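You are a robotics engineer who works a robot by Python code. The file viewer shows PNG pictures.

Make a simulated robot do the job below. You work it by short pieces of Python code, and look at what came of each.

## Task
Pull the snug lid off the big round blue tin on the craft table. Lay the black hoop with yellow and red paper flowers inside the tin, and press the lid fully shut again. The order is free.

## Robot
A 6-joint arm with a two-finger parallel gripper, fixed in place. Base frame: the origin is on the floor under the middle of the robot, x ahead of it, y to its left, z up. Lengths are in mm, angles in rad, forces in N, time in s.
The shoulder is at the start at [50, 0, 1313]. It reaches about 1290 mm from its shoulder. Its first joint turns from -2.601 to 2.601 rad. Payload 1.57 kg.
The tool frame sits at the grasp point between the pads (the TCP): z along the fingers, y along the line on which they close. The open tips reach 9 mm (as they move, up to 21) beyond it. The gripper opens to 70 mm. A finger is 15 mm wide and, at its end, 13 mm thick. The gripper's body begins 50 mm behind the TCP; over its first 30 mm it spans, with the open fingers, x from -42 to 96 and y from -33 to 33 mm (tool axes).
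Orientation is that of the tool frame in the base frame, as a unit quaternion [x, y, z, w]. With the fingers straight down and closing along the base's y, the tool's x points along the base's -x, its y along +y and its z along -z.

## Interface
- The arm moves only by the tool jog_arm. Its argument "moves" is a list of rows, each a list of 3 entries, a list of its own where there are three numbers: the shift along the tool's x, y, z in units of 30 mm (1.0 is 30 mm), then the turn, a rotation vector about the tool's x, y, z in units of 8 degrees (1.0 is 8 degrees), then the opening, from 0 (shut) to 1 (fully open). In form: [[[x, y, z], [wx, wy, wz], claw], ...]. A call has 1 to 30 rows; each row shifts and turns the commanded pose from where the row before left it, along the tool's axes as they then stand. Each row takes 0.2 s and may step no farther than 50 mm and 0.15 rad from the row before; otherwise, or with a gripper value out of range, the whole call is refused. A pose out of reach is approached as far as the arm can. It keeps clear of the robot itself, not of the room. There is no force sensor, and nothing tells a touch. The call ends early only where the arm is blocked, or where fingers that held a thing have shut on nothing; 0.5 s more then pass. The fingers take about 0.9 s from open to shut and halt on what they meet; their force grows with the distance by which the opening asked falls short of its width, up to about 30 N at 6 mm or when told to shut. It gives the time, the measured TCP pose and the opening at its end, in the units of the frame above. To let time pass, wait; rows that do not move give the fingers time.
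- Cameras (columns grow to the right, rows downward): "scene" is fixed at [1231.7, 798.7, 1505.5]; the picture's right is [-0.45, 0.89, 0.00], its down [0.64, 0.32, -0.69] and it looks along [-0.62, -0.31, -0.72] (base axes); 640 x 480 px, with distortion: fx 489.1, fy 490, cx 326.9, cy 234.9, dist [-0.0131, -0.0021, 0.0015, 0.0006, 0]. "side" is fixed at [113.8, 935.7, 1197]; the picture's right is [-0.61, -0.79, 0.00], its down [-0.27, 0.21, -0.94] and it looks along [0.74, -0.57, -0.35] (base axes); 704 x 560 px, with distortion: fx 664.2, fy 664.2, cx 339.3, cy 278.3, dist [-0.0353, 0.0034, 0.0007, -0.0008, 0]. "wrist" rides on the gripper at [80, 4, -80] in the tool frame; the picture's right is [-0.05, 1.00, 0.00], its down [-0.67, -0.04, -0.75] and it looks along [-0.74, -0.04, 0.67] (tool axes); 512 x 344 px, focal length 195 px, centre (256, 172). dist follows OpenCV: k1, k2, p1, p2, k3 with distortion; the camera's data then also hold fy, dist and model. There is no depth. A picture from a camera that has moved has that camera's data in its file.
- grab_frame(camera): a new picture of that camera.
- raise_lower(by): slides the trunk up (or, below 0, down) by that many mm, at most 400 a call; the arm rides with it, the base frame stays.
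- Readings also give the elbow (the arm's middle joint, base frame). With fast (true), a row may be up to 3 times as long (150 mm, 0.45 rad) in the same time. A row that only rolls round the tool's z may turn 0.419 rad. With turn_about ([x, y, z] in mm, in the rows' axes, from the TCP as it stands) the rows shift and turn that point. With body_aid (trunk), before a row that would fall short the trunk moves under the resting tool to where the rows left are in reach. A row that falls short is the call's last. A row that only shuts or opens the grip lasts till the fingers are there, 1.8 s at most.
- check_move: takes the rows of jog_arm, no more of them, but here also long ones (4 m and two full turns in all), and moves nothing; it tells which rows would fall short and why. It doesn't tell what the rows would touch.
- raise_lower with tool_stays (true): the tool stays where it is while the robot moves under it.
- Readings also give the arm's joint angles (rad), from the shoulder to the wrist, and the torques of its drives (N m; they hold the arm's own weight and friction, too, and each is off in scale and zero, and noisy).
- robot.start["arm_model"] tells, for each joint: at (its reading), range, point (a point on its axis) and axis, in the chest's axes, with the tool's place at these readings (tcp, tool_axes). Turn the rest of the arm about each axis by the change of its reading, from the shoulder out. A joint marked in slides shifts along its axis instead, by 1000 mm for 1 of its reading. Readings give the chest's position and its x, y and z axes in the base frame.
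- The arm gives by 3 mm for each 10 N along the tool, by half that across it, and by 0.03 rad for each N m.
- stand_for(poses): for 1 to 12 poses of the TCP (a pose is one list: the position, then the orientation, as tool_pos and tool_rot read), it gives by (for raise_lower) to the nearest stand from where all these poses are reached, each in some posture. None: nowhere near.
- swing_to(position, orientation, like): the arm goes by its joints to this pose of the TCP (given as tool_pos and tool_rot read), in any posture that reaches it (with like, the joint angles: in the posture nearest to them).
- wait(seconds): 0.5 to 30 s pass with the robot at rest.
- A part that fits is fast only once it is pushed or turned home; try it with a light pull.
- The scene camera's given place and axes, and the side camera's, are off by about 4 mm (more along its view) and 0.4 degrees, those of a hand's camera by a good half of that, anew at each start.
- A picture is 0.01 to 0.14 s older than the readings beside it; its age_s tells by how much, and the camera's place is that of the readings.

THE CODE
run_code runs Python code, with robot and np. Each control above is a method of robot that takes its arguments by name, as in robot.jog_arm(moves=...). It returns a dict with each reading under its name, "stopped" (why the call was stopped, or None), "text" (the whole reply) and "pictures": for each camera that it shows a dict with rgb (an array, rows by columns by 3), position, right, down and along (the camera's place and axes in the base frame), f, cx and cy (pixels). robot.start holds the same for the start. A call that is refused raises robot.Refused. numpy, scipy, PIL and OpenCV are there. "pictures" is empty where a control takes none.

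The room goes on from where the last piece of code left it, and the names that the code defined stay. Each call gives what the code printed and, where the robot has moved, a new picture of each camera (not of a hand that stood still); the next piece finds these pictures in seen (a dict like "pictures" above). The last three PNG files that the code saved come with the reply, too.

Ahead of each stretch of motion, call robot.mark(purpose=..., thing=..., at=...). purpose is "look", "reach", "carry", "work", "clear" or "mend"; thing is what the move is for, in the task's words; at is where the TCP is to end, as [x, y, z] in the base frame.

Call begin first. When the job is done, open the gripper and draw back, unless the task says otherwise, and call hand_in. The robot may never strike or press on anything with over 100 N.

Request:
begin()

```text
The code runs in /workdir/runs/start0.
time_s: 0.0
tool_pos: [484.9, 469.5, 1126.7]
tool_rot: [0.0, 1.0, 0.0, 0.0]
gripper_width: 69.7
joint angles: [-0.824, 0.0, 0.08, 0.08, 0.0, -1.571, 0.824]
joint torques: [-0.25, -0.05, -0.3, -0.07, 0.02, -0.02, 0.0]
elbow: [415.3, 393.2, 1313.6]
trunk travel left (down, up): [-808.0, 162.0]
chest position: [-0.6, 0.1, 1312.4]
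chest axes: [[1.0, 0.0004, 0.0], [-0.0004, 1.0, -0.0001], [0.0, 0.0001, 1.0]]
at 0 s; pictures: scene, wrist, side
```

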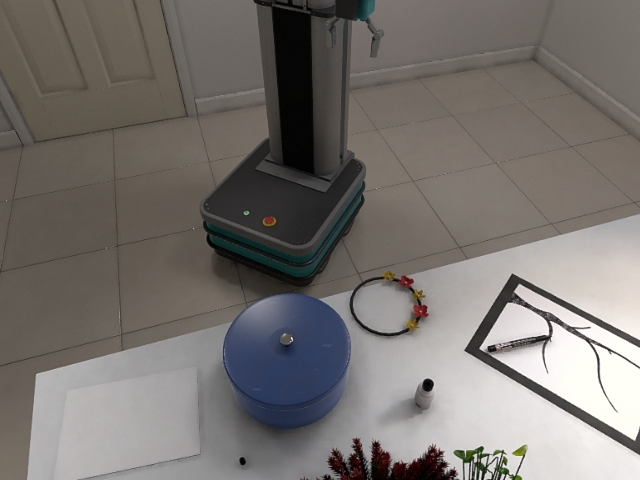

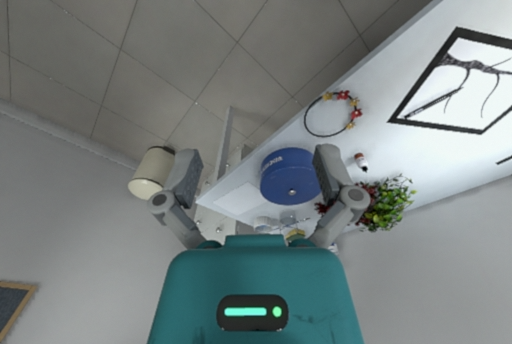

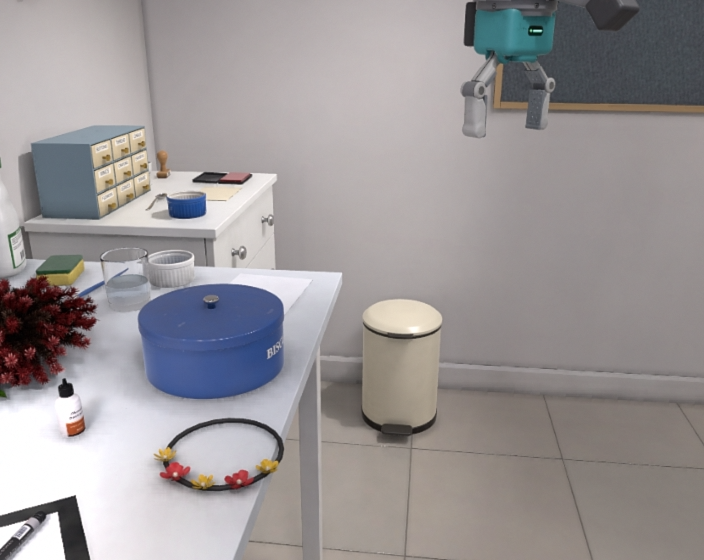

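```python
import json, cv2
from PIL import Image
s=robot.start
print(s.keys())
print(s['text'])
print(json.dumps(s['arm_model'],default=lambda o:np.asarray(o).tolist()))
for k,v in s['pictures'].items():
    print(k,{a:b for a,b in v.items() if a!='rgb'})
def crop(p,x0,y0,x1,y1,sc,name):
    im=Image.fromarray(np.asarray(p['rgb'],dtype=np.uint8)).crop((x0,y0,x1,y1)).resize(((x1-x0)*sc,(y1-y0)*sc),Image.BICUBIC)
    im.save(name)
P=s['pictures']
crop(P['scene'],210,255,450,435,5,'a.png')
crop(P['side'],120,270,320,500,5,'b.png')
crop(P['wrist'],240,70,400,220,6,'c.png')
```

```text
dict_keys(['stopped', 'text', 'time_s', 'tool_pos', 'tool_rot', 'gripper_width', 'joint angles', 'joint torques', 'elbow', 'trunk travel left (down, up)', 'chest position', 'chest axes', 'pictures', 'arm_model'])
time_s: 0.0
tool_pos: [484.9, 469.5, 1126.7]
tool_rot: [0.0, 1.0, 0.0, 0.0]
gripper_width: 69.7
joint angles: [-0.824, 0.0, 0.08, 0.08, 0.0, -1.571, 0.824]
joint torques: [-0.25, -0.05, -0.3, -0.07, 0.02, -0.02, 0.0]
elbow: [415.3, 393.2, 1313.6]
trunk travel left (down, up): [-808.0, 162.0]
chest position: [-0.6, 0.1, 1312.4]
chest axes: [[1.0, 0.0004, 0.0], [-0.0004, 1.0, -0.0001], [0.0, 0.0001, 1.0]]
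{"at": [-0.82362, 0.0, 0.07994, 0.07994, 0.0, -1.57045, 0.82345], "range": [[-2.56563, 2.56563], [0.0, 0.0], [0.0, 0.31416], [0.0, 0.31416], [-2.86234, 2.86234], [-2.00713, 2.00713], [-3.00197, 3.00197]], "point": [[50.0, -0.1, -109.8], [49.9, -0.1, 0.2], [348.9, 322.7, 0.2], [416.8, 396.0, 0.2], [416.8, 396.0, 0.2], [484.8, 469.4, 0.2], [484.8, 469.4, -64.8]], "axis": [[0.0, 0.0001, -1.0], [0.0, 0.0, 0.0], [0.6795, 0.7337, 0.0001], [0.6795, 0.7337, 0.0001], [0.6795, 0.7337, 0.0001], [0.7337, -0.6795, 0.0], [0.0003, 0.0003, -1.0]], "slides": [false, false, true, true, false, false, false], "tcp": [484.8, 469.5, -185.9], "tool_axes": [[-1.0, -0.0003, -0.0003], [-0.0003, 1.0, 0.0003], [0.0003, 0.0003, -1.0]]}
scene {'position': array([1231.7,  798.7, 1505.5]), 'right': array([-0.4494,  0.8933,  0.    ]), 'down': array([ 0.6434,  0.3237, -0.6937]), 'along': array([-0.6197, -0.3118, -0.7202]), 'f': 489.1, 'cx': 326.9, 'cy': 234.9, 'fy': 490.0, 'dist': array([-0.0131, -0.0021,  0.0015,  0.0006,  0.    ]), 'model': 'radial', 'age_s': 0.099}
wrist {'position': array([ 404.2,  473.8, 1207.5]), 'right': array([0.0529, 0.9986, 0.0013]), 'down': array([ 0.6677, -0.0364,  0.7437]), 'along': array([ 0.7426, -0.0385, -0.6686]), 'f': 195.4, 'cx': 256.0, 'cy': 172.0, 'age_s': 0.11}
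side {'position': array([ 113.8,  935.7, 1197. ]), 'right': array([-0.608, -0.794,  0.   ]), 'down': array([-0.2749,  0.2105, -0.9381]), 'along': array([ 0.7449, -0.5703, -0.3463]), 'f': 664.2, 'cx': 339.3, 'cy': 278.3, 'fy': 664.2, 'dist': array([-0.0353,  0.0034,  0.0007, -0.0008,  0.    ]), 'model': 'radial', 'age_s': 0.1}
at 0 s; pictures: a.png, b.png, c.png
```

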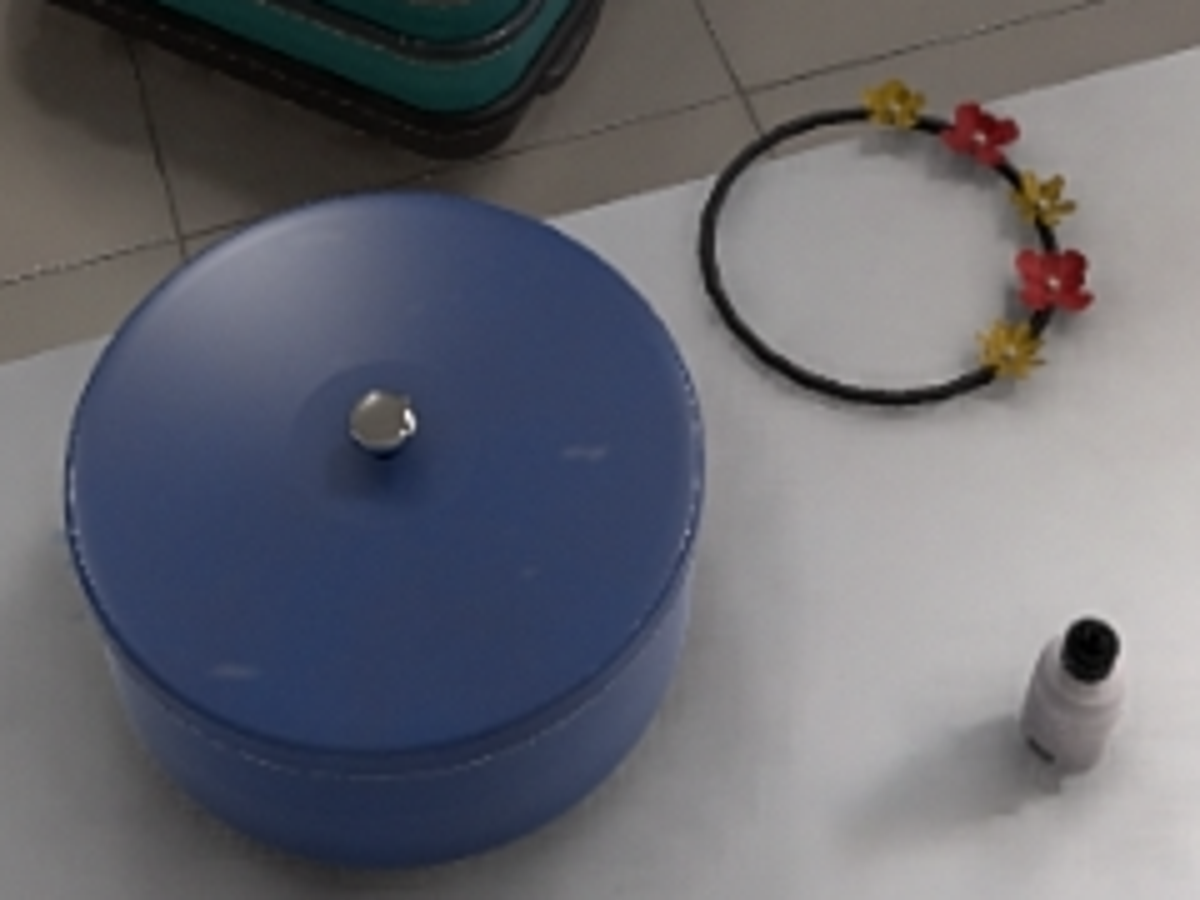

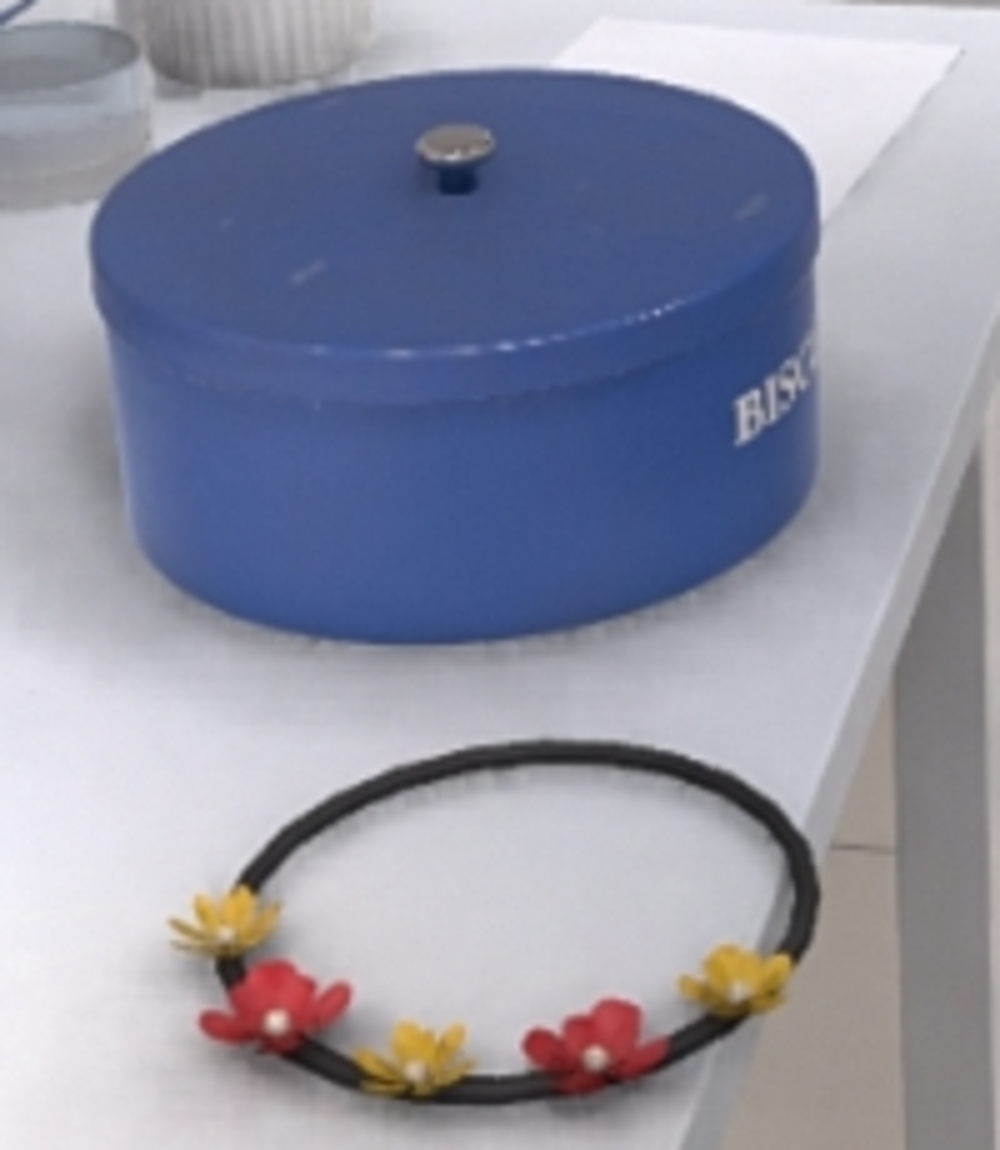

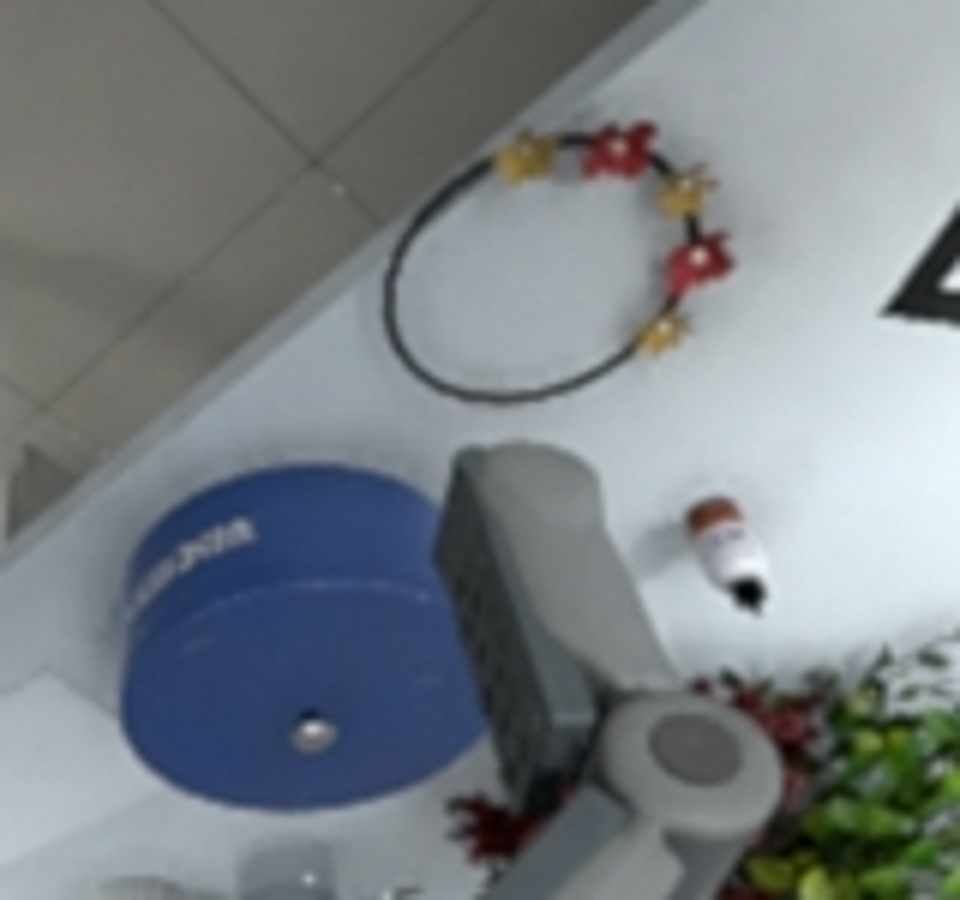

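```python
from scipy.optimize import least_squares
from scipy.spatial.transform import Rotation as Rot, Slerp
def Kd(p):
    K=np.array([[p['f'],0,p['cx']],[0,p.get('fy',p['f']),p['cy']],[0,0,1.]])
    return K,np.array(p.get('dist',np.zeros(5)),float)
def Rc(p):
    R=np.array([p['right'],p['down'],p['along']],float)
    U,_,V=np.linalg.svd(R); return U@V
def ray(p,uv):
    K,d=Kd(p)
    n=cv2.undistortPoints(np.array([[uv]],float),K,d)[0,0]
    v=Rc(p).T@np.array([n[0],n[1],1]); return np.array(p['position'],float),v/np.linalg.norm(v)
def proj(p,X):
    K,d=Kd(p); X=np.atleast_2d(np.array(X,float))
    Y=(X-np.array(p['position']))@Rc(p).T
    return cv2.projectPoints(Y,np.zeros(3),np.zeros(3),K,d)[0][:,0]
def tri(obs):
    A=np.zeros((3,3));b=np.zeros(3)
    for p,uv in obs:
        o,v=ray(p,uv);M=np.eye(3)-np.outer(v,v);A+=M;b+=M@o
    X=np.linalg.solve(A,b)
    return X,[ (proj(p,X)[0]-uv).round(1) for p,uv in obs]
def onz(p,uv,z):
    o,v=ray(p,uv);return o+v*(z-o[2])/v[2]
A=lambda x,y:(210+x/5-.5,255+y/5-.5)
B=lambda x,y:(120+x/5-.5,270+y/5-.5)
C=lambda x,y:(240+x/6-.5,70+y/6-.5)
pts={'knob':(A(382,420),B(456,143),C(313,735)),
'y1':(A(893,105),B(738,992),C(525,155)),
'r1':(A(980,137),B(596,1057),C(620,148)),
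'y2':(A(1043,205),B(416,1073),C(690,190)),
'r2':(A(1053,283),B(276,1021),C(700,257)),
'y3':(A(1010,352),B(226,935),C(664,335))}
for k,(a,b,c) in pts.items():
    print(k,tri([(P['scene'],a),(P['side'],b)]),tri([(P['scene'],a),(P['side'],b),(P['wrist'],c)]))
print('corner',tri([(P['scene'],(36,373.5)),(P['side'],(342,273))]))
for k in P: Image.fromarray(P[k]['rgb']).resize((P[k]['rgb'].shape[1]*2,P[k]['rgb'].shape[0]*2),Image.BICUBIC).save(k+'0.png')
```

```text
knob (array([896.66378522, 559.72669949, 854.1801065 ]), [array([0.1, 0.1]), array([ 0.1, -0.1])]) (array([896.45358191, 558.88229451, 853.2206488 ]), [array([-0.3,  0.1]), array([0.8, 0.5]), array([0.4, 0.3])])
y1 (array([635.00145568, 633.40084595, 759.7016483 ]), [array([0.3, 0.3]), array([ 0.7, -0.4])]) (array([636.12281287, 632.72154943, 759.74478663]), [array([-0.2,  0.6]), array([ 0.7, -1.2]), array([ 0.5, -0.5])])
r1 (array([634.2107064 , 668.99064682, 759.40692005]), [array([0.2, 0.1]), array([ 0.4, -0.2])]) (array([635.19609087, 668.80912691, 759.79699619]), [array([-0.1,  0.3]), array([ 0. , -1.1]), array([ 0.2, -0.5])])
y2 (array([653.32575419, 701.23133792, 758.38713635]), [array([0., 0.]), array([ 0.1, -0. ])]) (array([654.4750542 , 701.47373773, 759.37691434]), [array([0. , 0.2]), array([-0.7, -1.3]), array([-0.1, -0.7])])
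r2 (array([686.27240339, 716.95794037, 759.13187076]), [array([0.2, 0.2]), array([ 0.5, -0.2])]) (array([686.87695292, 716.72722923, 759.2751929 ]), [array([0. , 0.3]), array([ 0.4, -0.7]), array([ 0.2, -0.3])])
y3 (array([721.66004301, 712.89882576, 759.06510832]), [array([0.2, 0.1]), array([ 0.3, -0.2])]) (array([723.5170205 , 712.5893237 , 760.13010207]), [array([-0.3,  0.5]), array([-0.2, -1.9]), array([ 0.3, -0.9])])
corner (array([1093.65086997,  178.47549489,  751.3041002 ]), [array([0.1, 0.1]), array([ 0.1, -0.1])])
at 0 s; pictures: scene0.png, wrist0.png, side0.png
```

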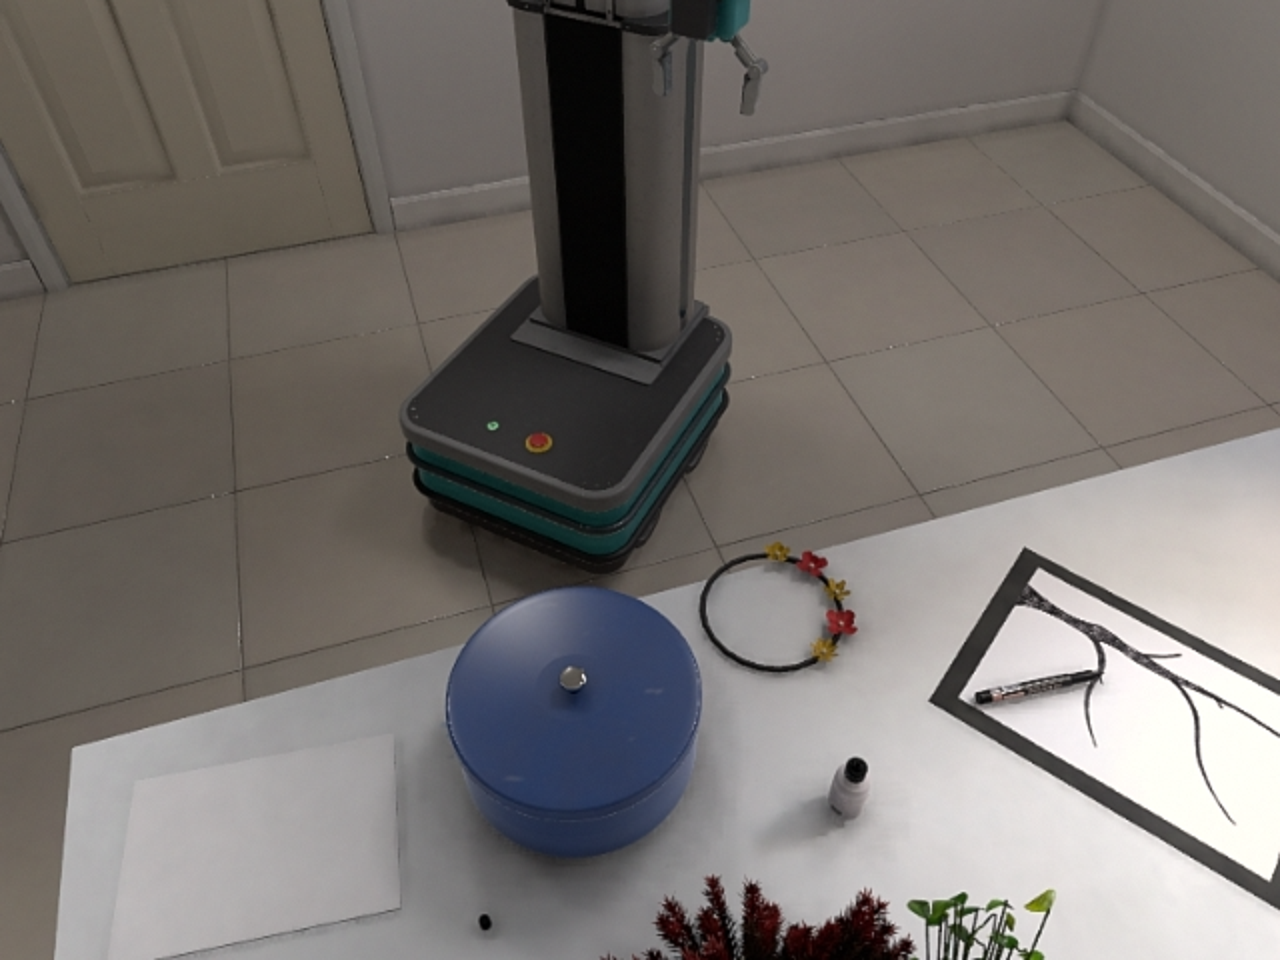

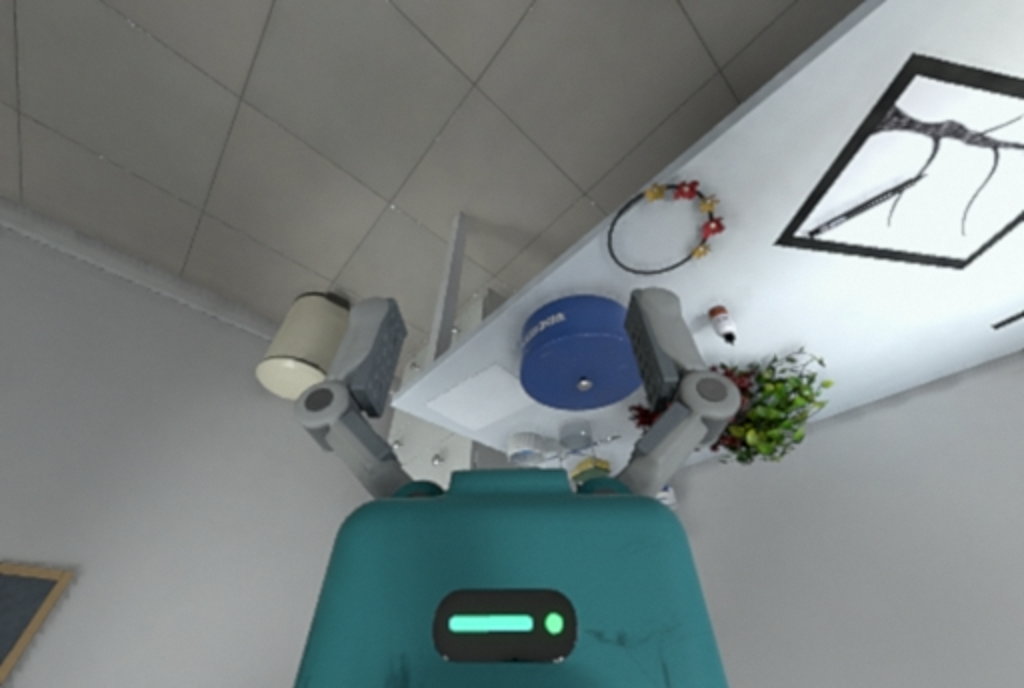

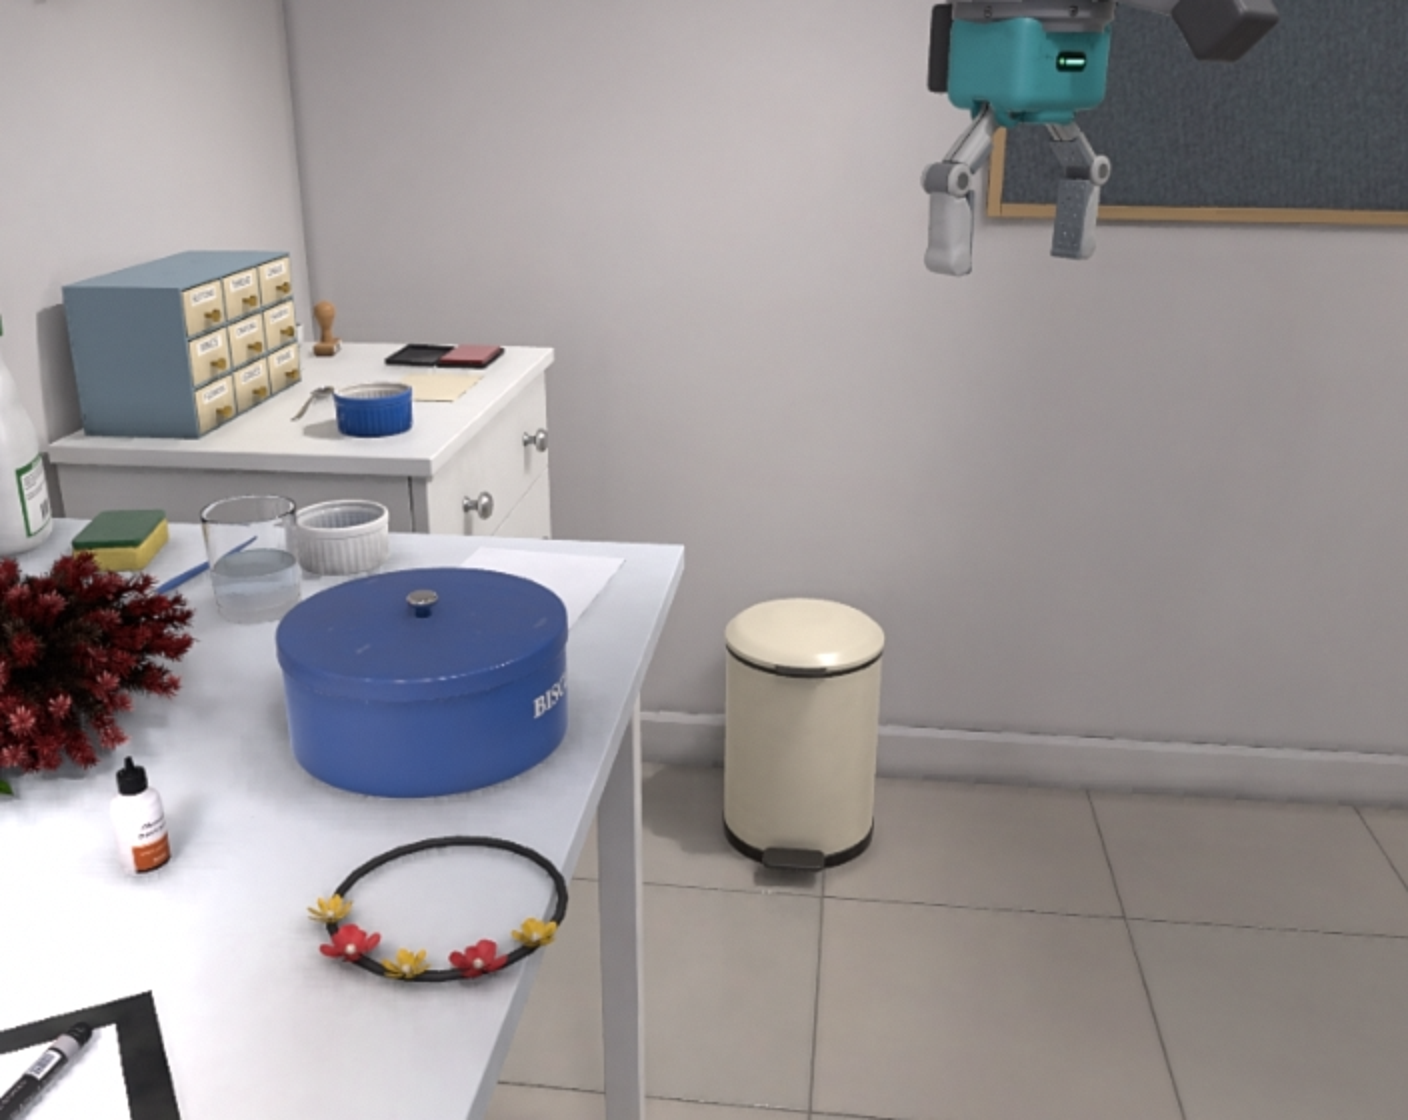

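```python
def circ(c,r,n=720):
    t=np.linspace(0,2*np.pi,n,endpoint=False)
    return np.c_[c[0]+r*np.cos(t),c[1]+r*np.sin(t),np.full(n,c[2])]
def cres(p,c,r,uvs):
    q=proj(p,circ(c,r)); out=[]
    for uv in uvs:
        d=q-np.array(uv);i=np.argmin((d**2).sum(1));t=q[(i+1)%len(q)]-q[i-1];t/=np.linalg.norm(t)
        out.append(d[i,0]*t[1]-d[i,1]*t[0])
    return out
def fitc(obs,x0):
    f=lambda x:np.concatenate([cres(p,x[:3],x[3],u) for p,u in obs])
    r=least_squares(f,x0);return r.x.round(1),np.std(r.fun).round(2)
lidA=[A(*u) for u in [(68,480),(85,400),(135,315),(200,255),(300,205),(400,190),(500,205),(600,260),(670,345),(703,450),(680,570),(600,680),(500,735),(380,755),(250,728),(150,660),(85,565)]]
lidB=[B(*u) for u in [(91,245),(120,185),(200,130),(350,82),(500,68),(650,83),(760,125),(818,205),(780,262),(680,308),(530,345),(400,354),(320,350),(200,328),(120,290)]]
print('lid',fitc([(P['scene'],lidA),(P['side'],lidB)],[897,559,835,100]))
botA=[A(*u) for u in [(150,725),(200,790),(290,850),(390,868),(500,845),(600,775),(660,690)]]
botB=[B(*u) for u in [(140,550),(200,603),(300,635),(420,644),(550,632),(680,595),(780,535),(815,480)]]
botC=[C(*u) for u in [(150,535),(220,482),(310,463),(400,482)]]
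print('bot',fitc([(P['scene'],botA),(P['side'],botB)],[897,559,750,100]))
skA=[A(*u) for u in [(200,725),(280,763),(380,777),(480,762),(560,728),(630,665)]]
skB=[B(*u) for u in [(120,335),(190,378),(320,405),(450,404),(560,392),(700,348),(790,292)]]
print('skirt',fitc([(P['scene'],skA),(P['side'],skB)],[897,559,820,100]))
hA=[A(*u) for u in [(850,115),(780,135),(730,178),(707,240),(720,300),(770,358),(830,388),(890,398),(950,390),(985,374),(1040,320),(1048,238),(1010,172),(935,124)]]
hB=[B(*u) for u in [(255,875),(310,825),(400,778),(500,754),(580,750),(680,768),(760,815),(805,885),(800,940),(700,1035),(520,1086),(470,1090),(330,1065),(232,970)]]
print('hoop',fitc([(P['scene'],hA),(P['side'],hB)],[700,650,753,65]))
for n,uv in dict(edge1=(36,373.5),edge2=(222,325),edge3=(440,267),edge4=(639,214),pap1=(67,390),pap2=(197,367),pap3=(200,454),pap4=(56,479),bead=(242,462),bottle=(422,405),fr1=(513,274),fr2=(465,350),fr3=(639,455),fr4=(639,340)).items():
    print(n,onz(P['scene'],uv,750).round())
for n,uv in dict(glass=(129,302),ramekin=(171,280),pap=(242,274),pap1=(312,279),bottle=(76,432)).items():
    print(n,onz(P['side'],uv,750).round())
print('bottle top',tri([(P['scene'],(428,382)),(P['side'],(64.5,378.5))]))
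crop(P['side'],195,285,227,317,25,'a.png')
crop(P['scene'],271,324,303,356,25,'b.png')
```

```text
lid (array([895.7, 560.3, 837.5,  99. ]), np.float64(0.76))
bot (array([895.6, 560.4, 752.3,  95.5]), np.float64(0.63))
skirt (array([896.3, 561.1, 822.7,  98.4]), np.float64(0.3))
hoop (array([697.5, 653.1, 754.4,  64.5]), np.float64(0.36))
edge1 [1093.  177.  750.]
edge2 [871. 403. 750.]
edge3 [559. 716. 750.]
edge4 [ 207. 1069.  750.]
pap1 [1091.  247.  750.]
pap2 [960. 414. 750.]
pap3 [1074.  506.  750.]
pap4 [1199.  340.  750.]
bead [1056.  569.  750.]
bottle [851. 779. 750.]
fr1 [511. 852. 750.]
fr2 [722. 813. 750.]
fr3 [ 780. 1097.  750.]
fr4 [ 563. 1086.  750.]
glass [1206.  570.  750.]
ramekin [1266.  464.  750.]
pap [1212.  337.  750.]
pap1 [1104.  244.  750.]
bottle [845. 774. 750.]
bottle top (array([848.85390743, 776.19912523, 821.4192876 ]), [array([-0.3, -0.2]), array([-0.4,  0.1])])
at 0 s; pictures: a.png, b.png
```

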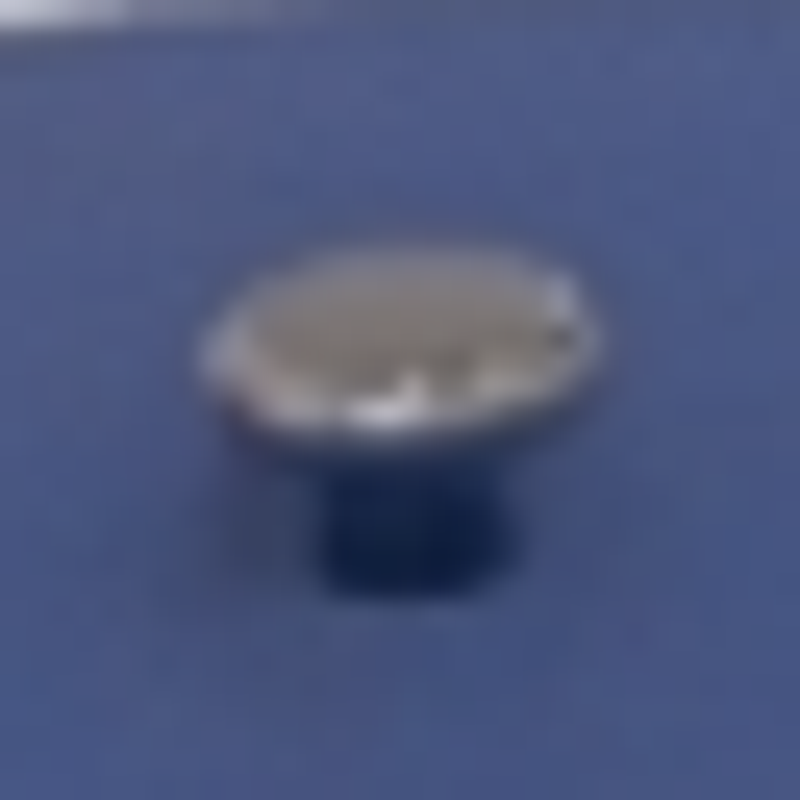

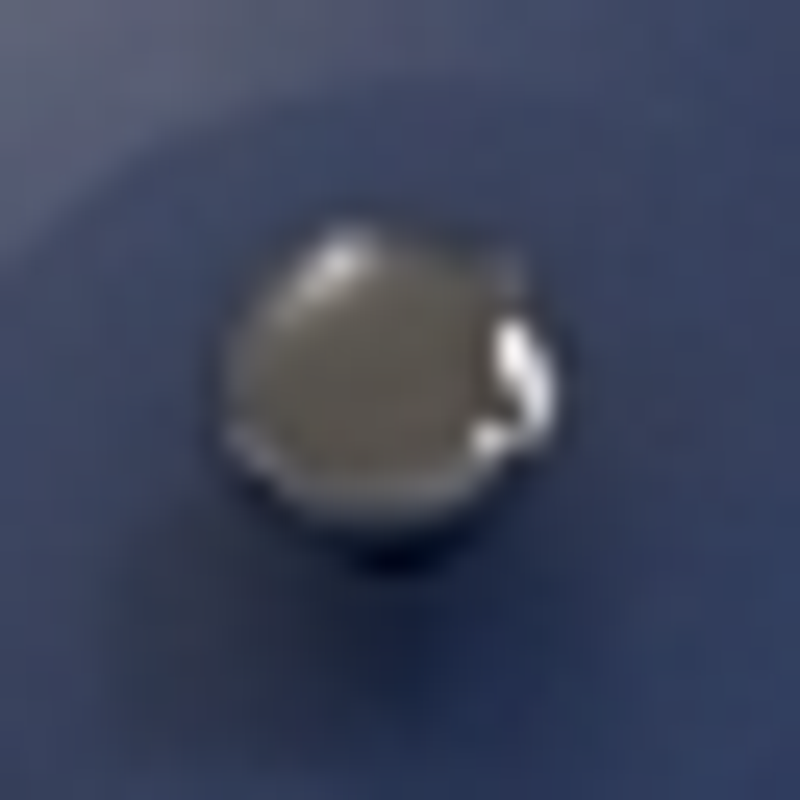

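```python
last=s
def pose(r=None):
    r=r or last
    return np.array(r['tool_pos'],float),Rot.from_quat(r['tool_rot'])
DOWN=Rot.from_quat([0,1,0,0])
def ori(yaw,tilt=0):
    return Rot.from_euler('z',yaw,degrees=True)*DOWN*Rot.from_euler('y',tilt,degrees=True)
def rows_from(p0,R0,seq):
    rows=[]
    for p,R,g in seq:
        rows.append([(R0.inv().apply(np.array(p)-p0)/30).tolist(),(np.degrees((R0.inv()*R).as_rotvec())/8).tolist(),float(g)])
        p0,R0=np.array(p,float),R
    return rows
def line(p0,R0,g0,p1,R1,g1,n,ease=True):
    t=np.arange(1,n+1)/n
    if ease:t=0.5*t+0.5*(3*t**2-2*t**3)
    S=Slerp([0,1],Rot.concatenate([R0,R1]))
    return [(np.array(p0)+(np.array(p1)-np.array(p0))*a,S(min(a,1)),g0+(g1-g0)*a) for a in t]
p0,R0=pose()
for tgt,R in [([896,560,900],ori(0)),([896,560,1126],ori(0)),([1041,390,790],ori(0)),([652,607,772],ori(-45,-10)),([652,607,772],ori(135,-10))]:
    print(robot.check_move(moves=rows_from(p0,R0,[(tgt,R,1)]))['text'])
    print(robot.stand_for(poses=[list(tgt)+R.as_quat().tolist()])['text'])
print(ori(0,10).as_matrix().round(2))
# gripper outline in the side picture
def overlay(p,pts,box,sc,name,lines=()):
    x0,y0,x1,y1=box
    im=np.array(Image.fromarray(np.asarray(p['rgb'],dtype=np.uint8)).crop(box).resize(((x1-x0)*sc,(y1-y0)*sc),Image.BICUBIC))
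    T=lambda X:((proj(p,X)+.5-[x0,y0])*sc).round().astype(int)
    if len(pts):
        for q in T(pts): cv2.circle(im,tuple(map(int,q)),3,(255,0,0),-1)
    for L in lines:
        for q in T(L): cv2.circle(im,tuple(map(int,q)),1,(0,255,0),-1)
    Image.fromarray(im).save(name)
tp=np.array([[0,0,0],[0,35,9],[0,-35,9],[7.5,35,9],[7.5,-35,9],[-7.5,35,9],[-7.5,-35,9],[0,0,-50],[80,4,-80],[96,4,-80],[96,4,-50],[80,4,-65],[-42,0,-65],[-42,0,-80]])
overlay(P['side'],p0+R0.apply(tp),(440,0,660,150),6,'a.png')
overlay(P['scene'],p0+R0.apply(tp),(300,0,410,75),10,'b.png')
```

```text
would fall short: row 1 (row 1: the arm can't take that pose from this posture; short by 475.0 mm and 0.0 rad; no clear posture reaches the last pose from here; with body_aid the robot looks for a place from which the rows are in reach)
by: None
every row is in reach
by: 0.0
would fall short: row 1 (row 1: the arm can't take that pose from this posture; short by 653.0 mm and 0.0 rad; no clear posture reaches the last pose from here; with body_aid the robot looks for a place from which the rows are in reach)
by: None
would fall short: row 1 (row 1: the arm can't take that pose from this posture; short by 415.0 mm and 0.803 rad; no clear posture reaches the last pose from here; with body_aid the robot looks for a place from which the rows are in reach)
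by: None
would fall short: row 1 (row 1: the arm can't take that pose from this posture; short by 415.0 mm and 2.356 rad; no clear posture reaches the last pose from here; with body_aid the robot looks for a place from which the rows are in reach)
by: None
[[-0.98  0.   -0.17]
 [ 0.    1.    0.  ]
 [ 0.17  0.   -0.98]]
at 0 s; pictures: scene, wrist, side, a.png, b.png
```

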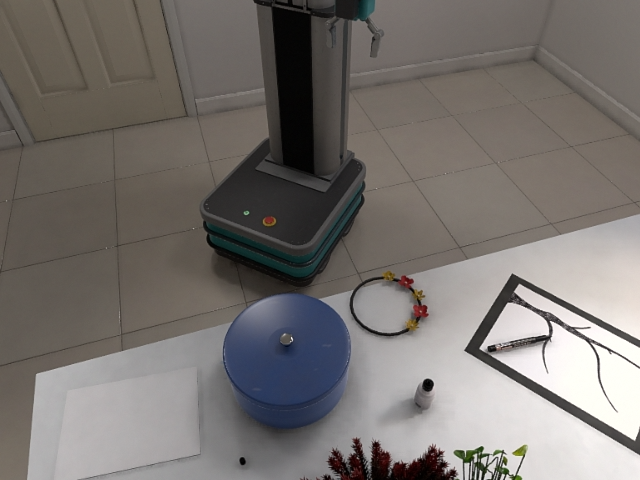

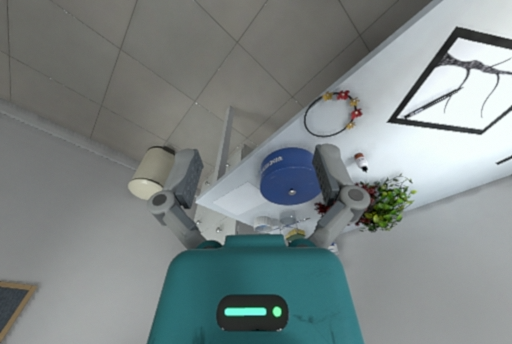

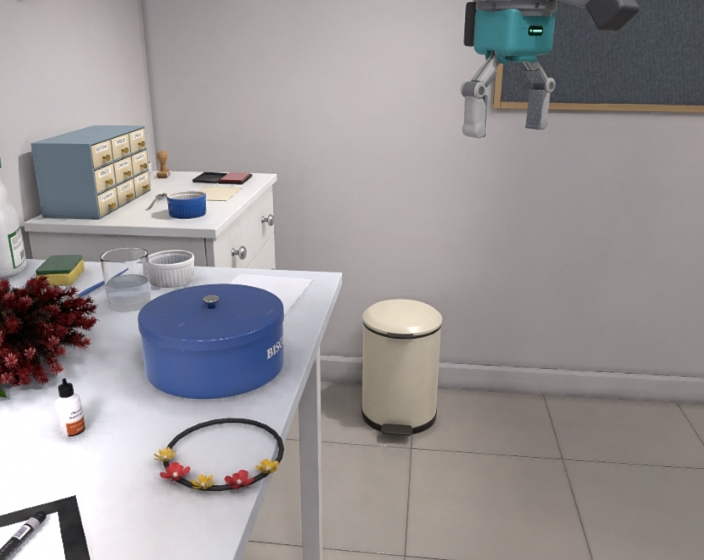

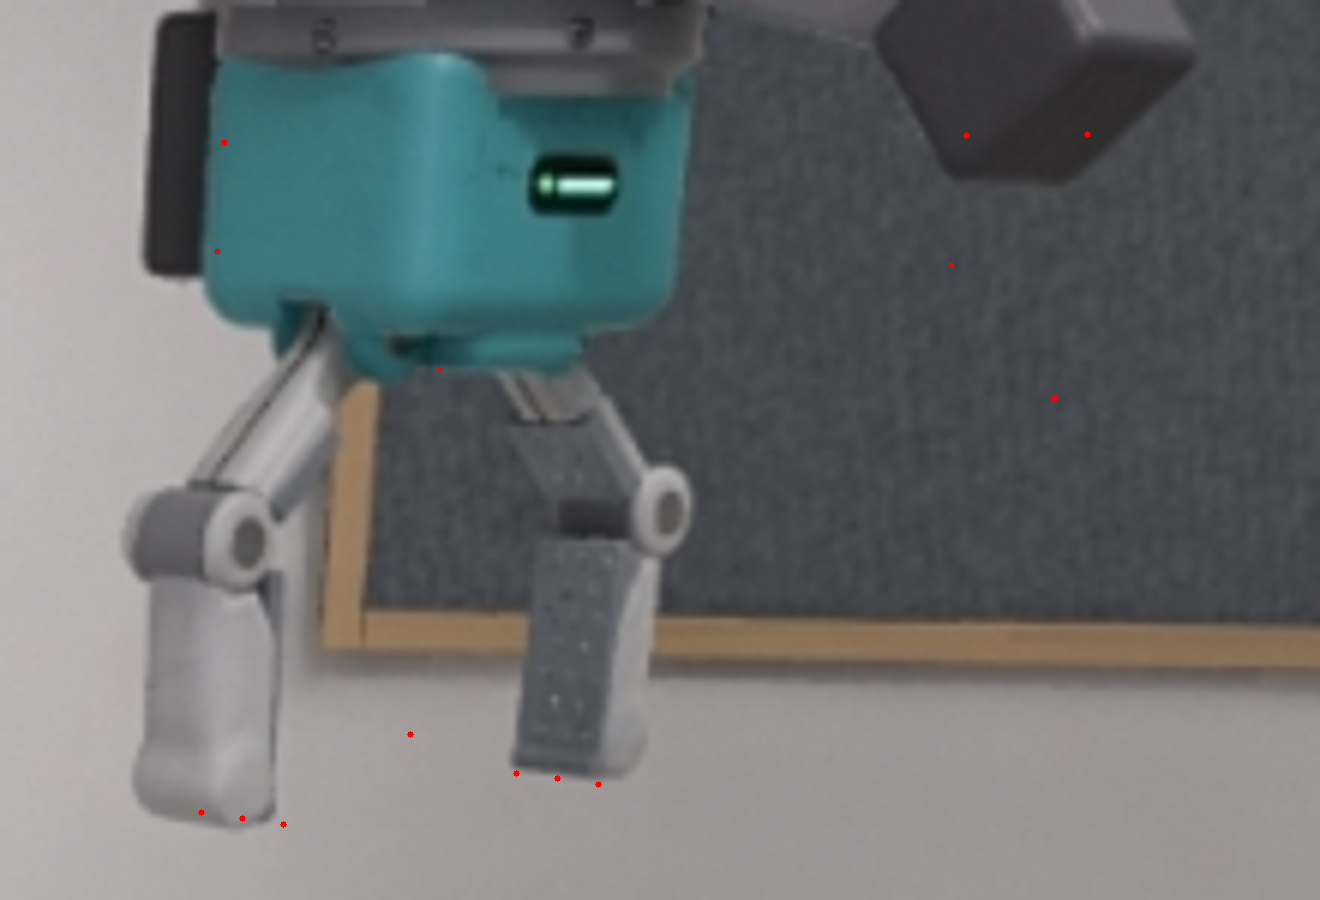

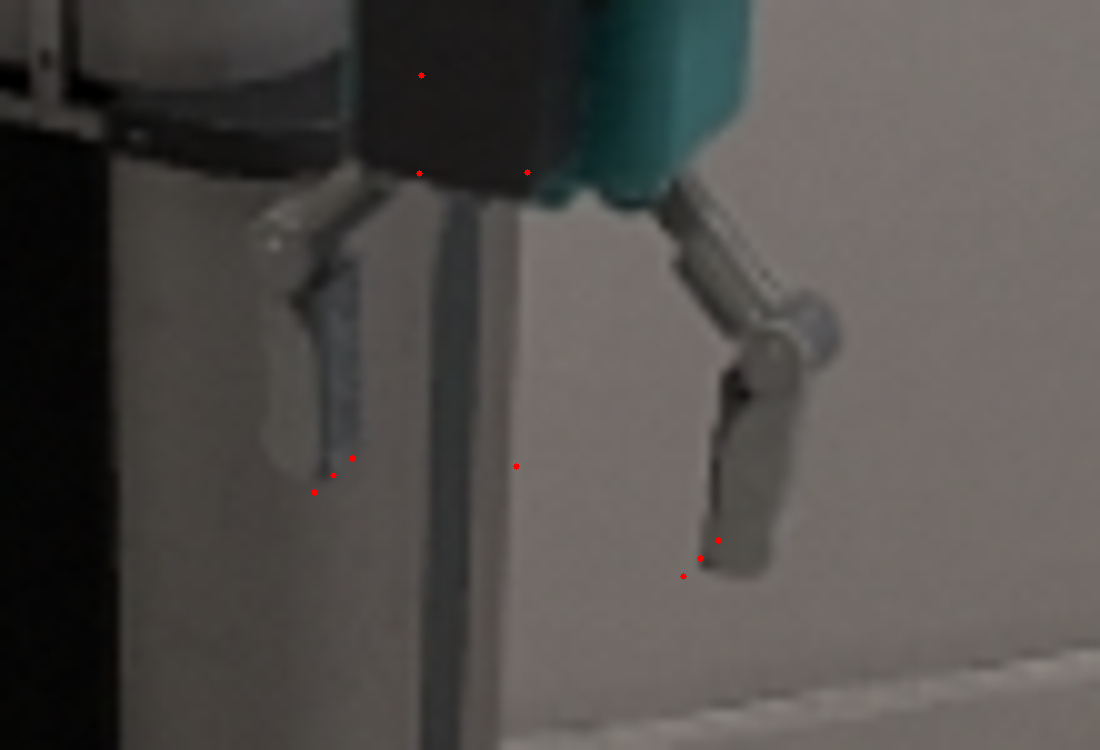

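```python
for dz in [-5,-20,-30,-40,-50,-60,-80,-120,20,30,40,50,60,80]:
    print(dz,robot.check_move(moves=rows_from(p0,R0,[(p0+[0,0,dz],R0,1)]))['text'][:260])
for z in [1100,1050,1000,950,900,800,740]:
    print(z,robot.stand_for(poses=[[896,560,z,0,1,0,0]])['text'])
seq=line(p0,R0,1,[896,560,900],ori(0),1,20)
print(robot.check_move(moves=rows_from(p0,R0,seq)))
```

```text
-5 would fall short: row 1 (row 1: the arm can't take that pose from this posture; short by 5.0 mm and 0.0 rad; no clear posture reaches the last pose from here; with body_aid the robot looks for a place from which the rows are in reach)
-20 would fall short: row 1 (row 1: the arm can't take that pose from this posture; short by 20.0 mm and 0.0 rad; no clear posture reaches the last pose from here; with body_aid the robot looks for a place from which the rows are in reach)
-30 would fall short: row 1 (row 1: the arm can't take that pose from this posture; short by 30.0 mm and 0.0 rad; no clear posture reaches the last pose from here; with body_aid the robot looks for a place from which the rows are in reach)
-40 would fall short: row 1 (row 1: the arm can't take that pose from this posture; short by 39.0 mm and 0.0 rad; no clear posture reaches the last pose from here; with body_aid the robot looks for a place from which the rows are in reach)
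-50 would fall short: row 1 (row 1: the arm can't take that pose from this posture; short by 49.0 mm and 0.0 rad; the last pose is in reach with the trunk moved by -50.0 mm; with body_aid the robot looks for a place from which the rows are in reach)
-60 would fall short: row 1 (row 1: the arm can't take that pose from this posture; short by 60.0 mm and 0.0 rad; no clear posture reaches the last pose from here; with body_aid the robot looks for a place from which the rows are in reach)
-80 would fall short: row 1 (row 1: the arm can't take that pose from this posture; short by 79.0 mm and 0.0 rad; no clear posture reaches the last pose from here; with body_aid the robot looks for a place from which the rows are in reach)
-120 would fall short: row 1 (row 1: the arm can't take that pose from this posture; short by 119.0 mm and 0.0 rad; no clear posture reaches the last pose from here; with body_aid the robot looks for a place from which the rows are in reach)
20 would fall short: row 1 (row 1: the arm can't take that pose from this posture; short by 20.0 mm and 0.0 rad; no clear posture reaches the last pose from here; with body_aid the robot looks for a place from which the rows are in reach)
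30 would fall short: row 1 (row 1: the arm can't take that pose from this posture; short by 30.0 mm and 0.0 rad; no clear posture reaches the last pose from here; with body_aid the robot looks for a place from which the rows are in reach)
40 would fall short: row 1 (row 1: the arm can't take that pose from this posture; short by 41.0 mm and 0.0 rad; no clear posture reaches the last pose from here; with body_aid the robot looks for a place from which the rows are in reach)
50 would fall short: row 1 (row 1: the arm can't take that pose from this posture; short by 51.0 mm and 0.0 rad; the last pose is in reach with the trunk moved by 50.0 mm; with body_aid the robot looks for a place from which the rows are in reach)
60 would fall short: row 1 (row 1: the arm can't take that pose from this posture; short by 60.0 mm and 0.0 rad; no clear posture reaches the last pose from here; with body_aid the robot looks for a place from which the rows are in reach)
80 would fall short: row 1 (row 1: the arm can't take that pose from this posture; short by 81.0 mm and 0.0 rad; no clear posture reaches the last pose from here; with body_aid the robot looks for a place from which the rows are in reach)
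1100 by: None
1050 by: None
1000 by: None
950 by: None
900 by: None
800 by: None
740 by: None
{'stopped': None, 'text': "would fall short: row 1, 2, 3, 4, 5, 6, 7, 8, 9, 10, 11, 12, 13, 14, 15, 16, 17, 18, 19, 20 (row 1: the arm can't take that pose from this posture; short by 12.0 mm and 0.0 rad; no clear posture reaches the last pose from here; with body_aid the robot looks for a place from which the rows are in reach)", 'would fall short': "row 1, 2, 3, 4, 5, 6, 7, 8, 9, 10, 11, 12, 13, 14, 15, 16, 17, 18, 19, 20 (row 1: the arm can't take that pose from this posture; short by 12.0 mm and 0.0 rad; no clear posture reaches the last pose from here; with body_aid the robot looks for a place from which the rows are in reach)", 'pictures': {}}
at 0 s; pictures: scene, wrist, side
```

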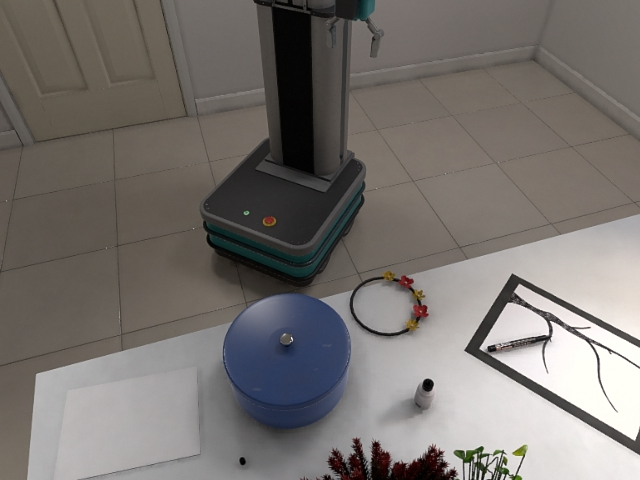

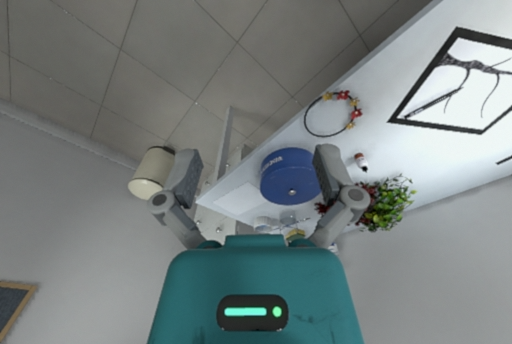

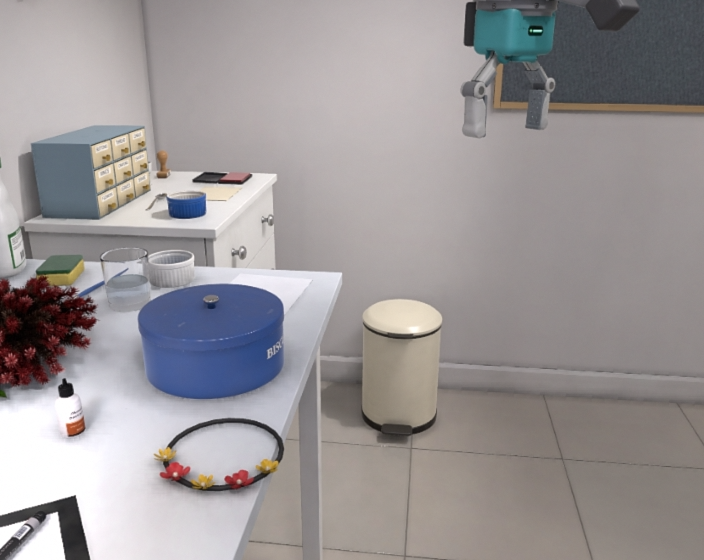

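```python
def show(r):
    global last
    last=r
    print({k:r.get(k) for k in ['stopped','time_s','tool_pos','tool_rot','gripper_width','joint angles','joint torques','chest position']})
    return r
robot.mark(purpose='reach',thing='lid of the blue tin',at=[896,560,862])
show(robot.raise_lower(by=-210))
p0,R0=pose()
seq=line(p0,R0,1,[896,560,p0[2]],ori(0),0.65,14)
for i,dz in zip([-3,-2,-1],[0,3,9]):
    seq[i]=(seq[i][0]-[0,0,dz],)+seq[i][1:]
seq.append((np.array([896,560,p0[2]-18]),ori(0),0.65))
r=show(robot.jog_arm(moves=rows_from(p0,R0,seq)))
print(r['text'])
```

```text
{'stopped': None, 'time_s': 2.7, 'tool_pos': [484.8, 471.0, 915.6], 'tool_rot': [0.0, 1.0, 0.0, 0.0], 'gripper_width': 69.7, 'joint angles': [-0.824, 0.0, 0.08, 0.08, 0.0, -1.571, 0.824], 'joint torques': [-0.19, 0.0, 0.32, 0.35, 0.01, -0.04, 0.01], 'chest position': [-1.4, -0.1, 1102.0]}
{'stopped': None, 'time_s': 5.8, 'tool_pos': [869.2, 551.8, 915.8], 'tool_rot': [0.0, 1.0, -0.002, 0.0], 'gripper_width': 48.0, 'joint angles': [-0.593, 0.0, 0.253, 0.253, -0.003, -1.573, 0.592], 'joint torques': [0.29, -0.01, -0.28, -0.15, -0.07, 0.05, -0.01], 'chest position': [-1.3, -0.0, 1102.4]}
time_s: 5.8
tool_pos: [869.2, 551.8, 915.8]
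tool_rot: [0.0, 1.0, -0.002, 0.0]
gripper_width: 48.0
joint angles: [-0.593, 0.0, 0.253, 0.253, -0.003, -1.573, 0.592]
joint torques: [0.29, -0.01, -0.28, -0.15, -0.07, 0.05, -0.01]
elbow: [789.1, 495.5, 1101.4]
out of reach, approached as far as the arm can: row 13 (row 13: the arm can't take that pose from this posture; short by 12.0 mm and 0.0 rad)
joints allow a turn about the tool's z of: [2.269, -3.491]
trunk travel left (down, up): [-598.0, 372.0]
chest position: [-1.3, -0.0, 1102.4]
chest axes: [[1.0, 0.0003, -0.0001], [-0.0003, 1.0, 0.0], [0.0001, 0.0, 1.0]]
at 6 s; pictures: scene, wrist, side
```

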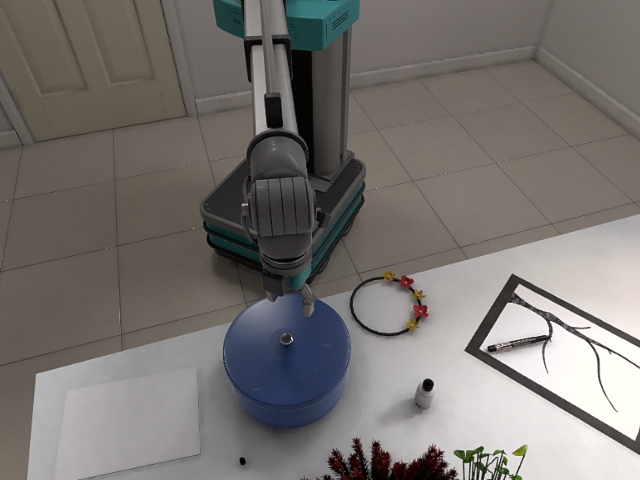

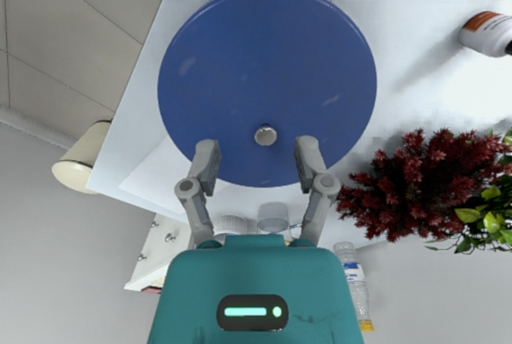

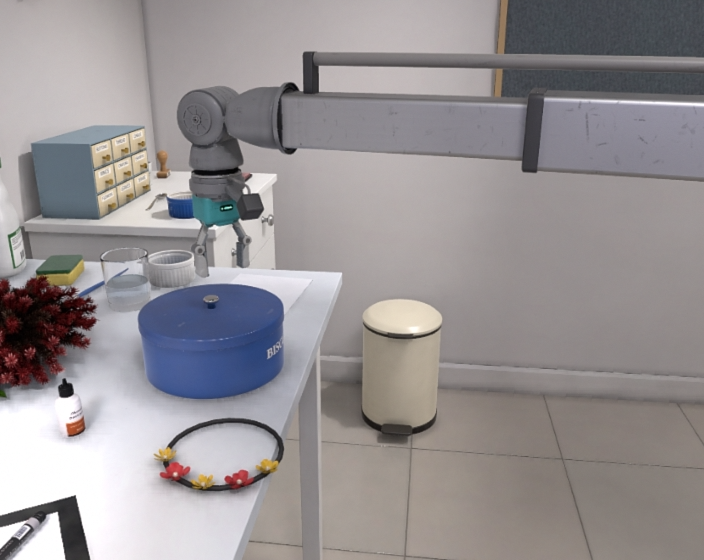

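```python
P1=dict(seen)
p0,R0=pose()
print({a:b for a,b in P1['wrist'].items() if a!='rgb'})
def fing(w,d): return np.array([[x,y,d] for x in(-7.5,7.5) for y in(-w/2,w/2)])
overlay(P1['wrist'],np.r_[p0+R0.apply(fing(48,17)),[[896,560,854]]],(146,0,386,220),5,'a.png',[circ([896,560,853],11,40),circ([896,560,837.5],99,200)])
overlay(P1['side'],p0+R0.apply(fing(48,17)),(170,180,280,320),8,'b.png',[circ([896,560,853],11,40)])
overlay(P1['scene'],p0+R0.apply(fing(48,17)),(240,260,340,360),10,'c.png',[circ([896,560,853],11,40)])
```

```text
{'position': array([788.6, 556.2, 997.3]), 'right': array([ 0.053 ,  0.9986, -0.0031]), 'down': array([ 0.6653, -0.033 ,  0.7458]), 'along': array([ 0.7446, -0.0416, -0.6662]), 'f': 195.4, 'cx': 256.0, 'cy': 172.0, 'age_s': 0.115}
at 6 s; pictures: a.png, b.png, c.png
```

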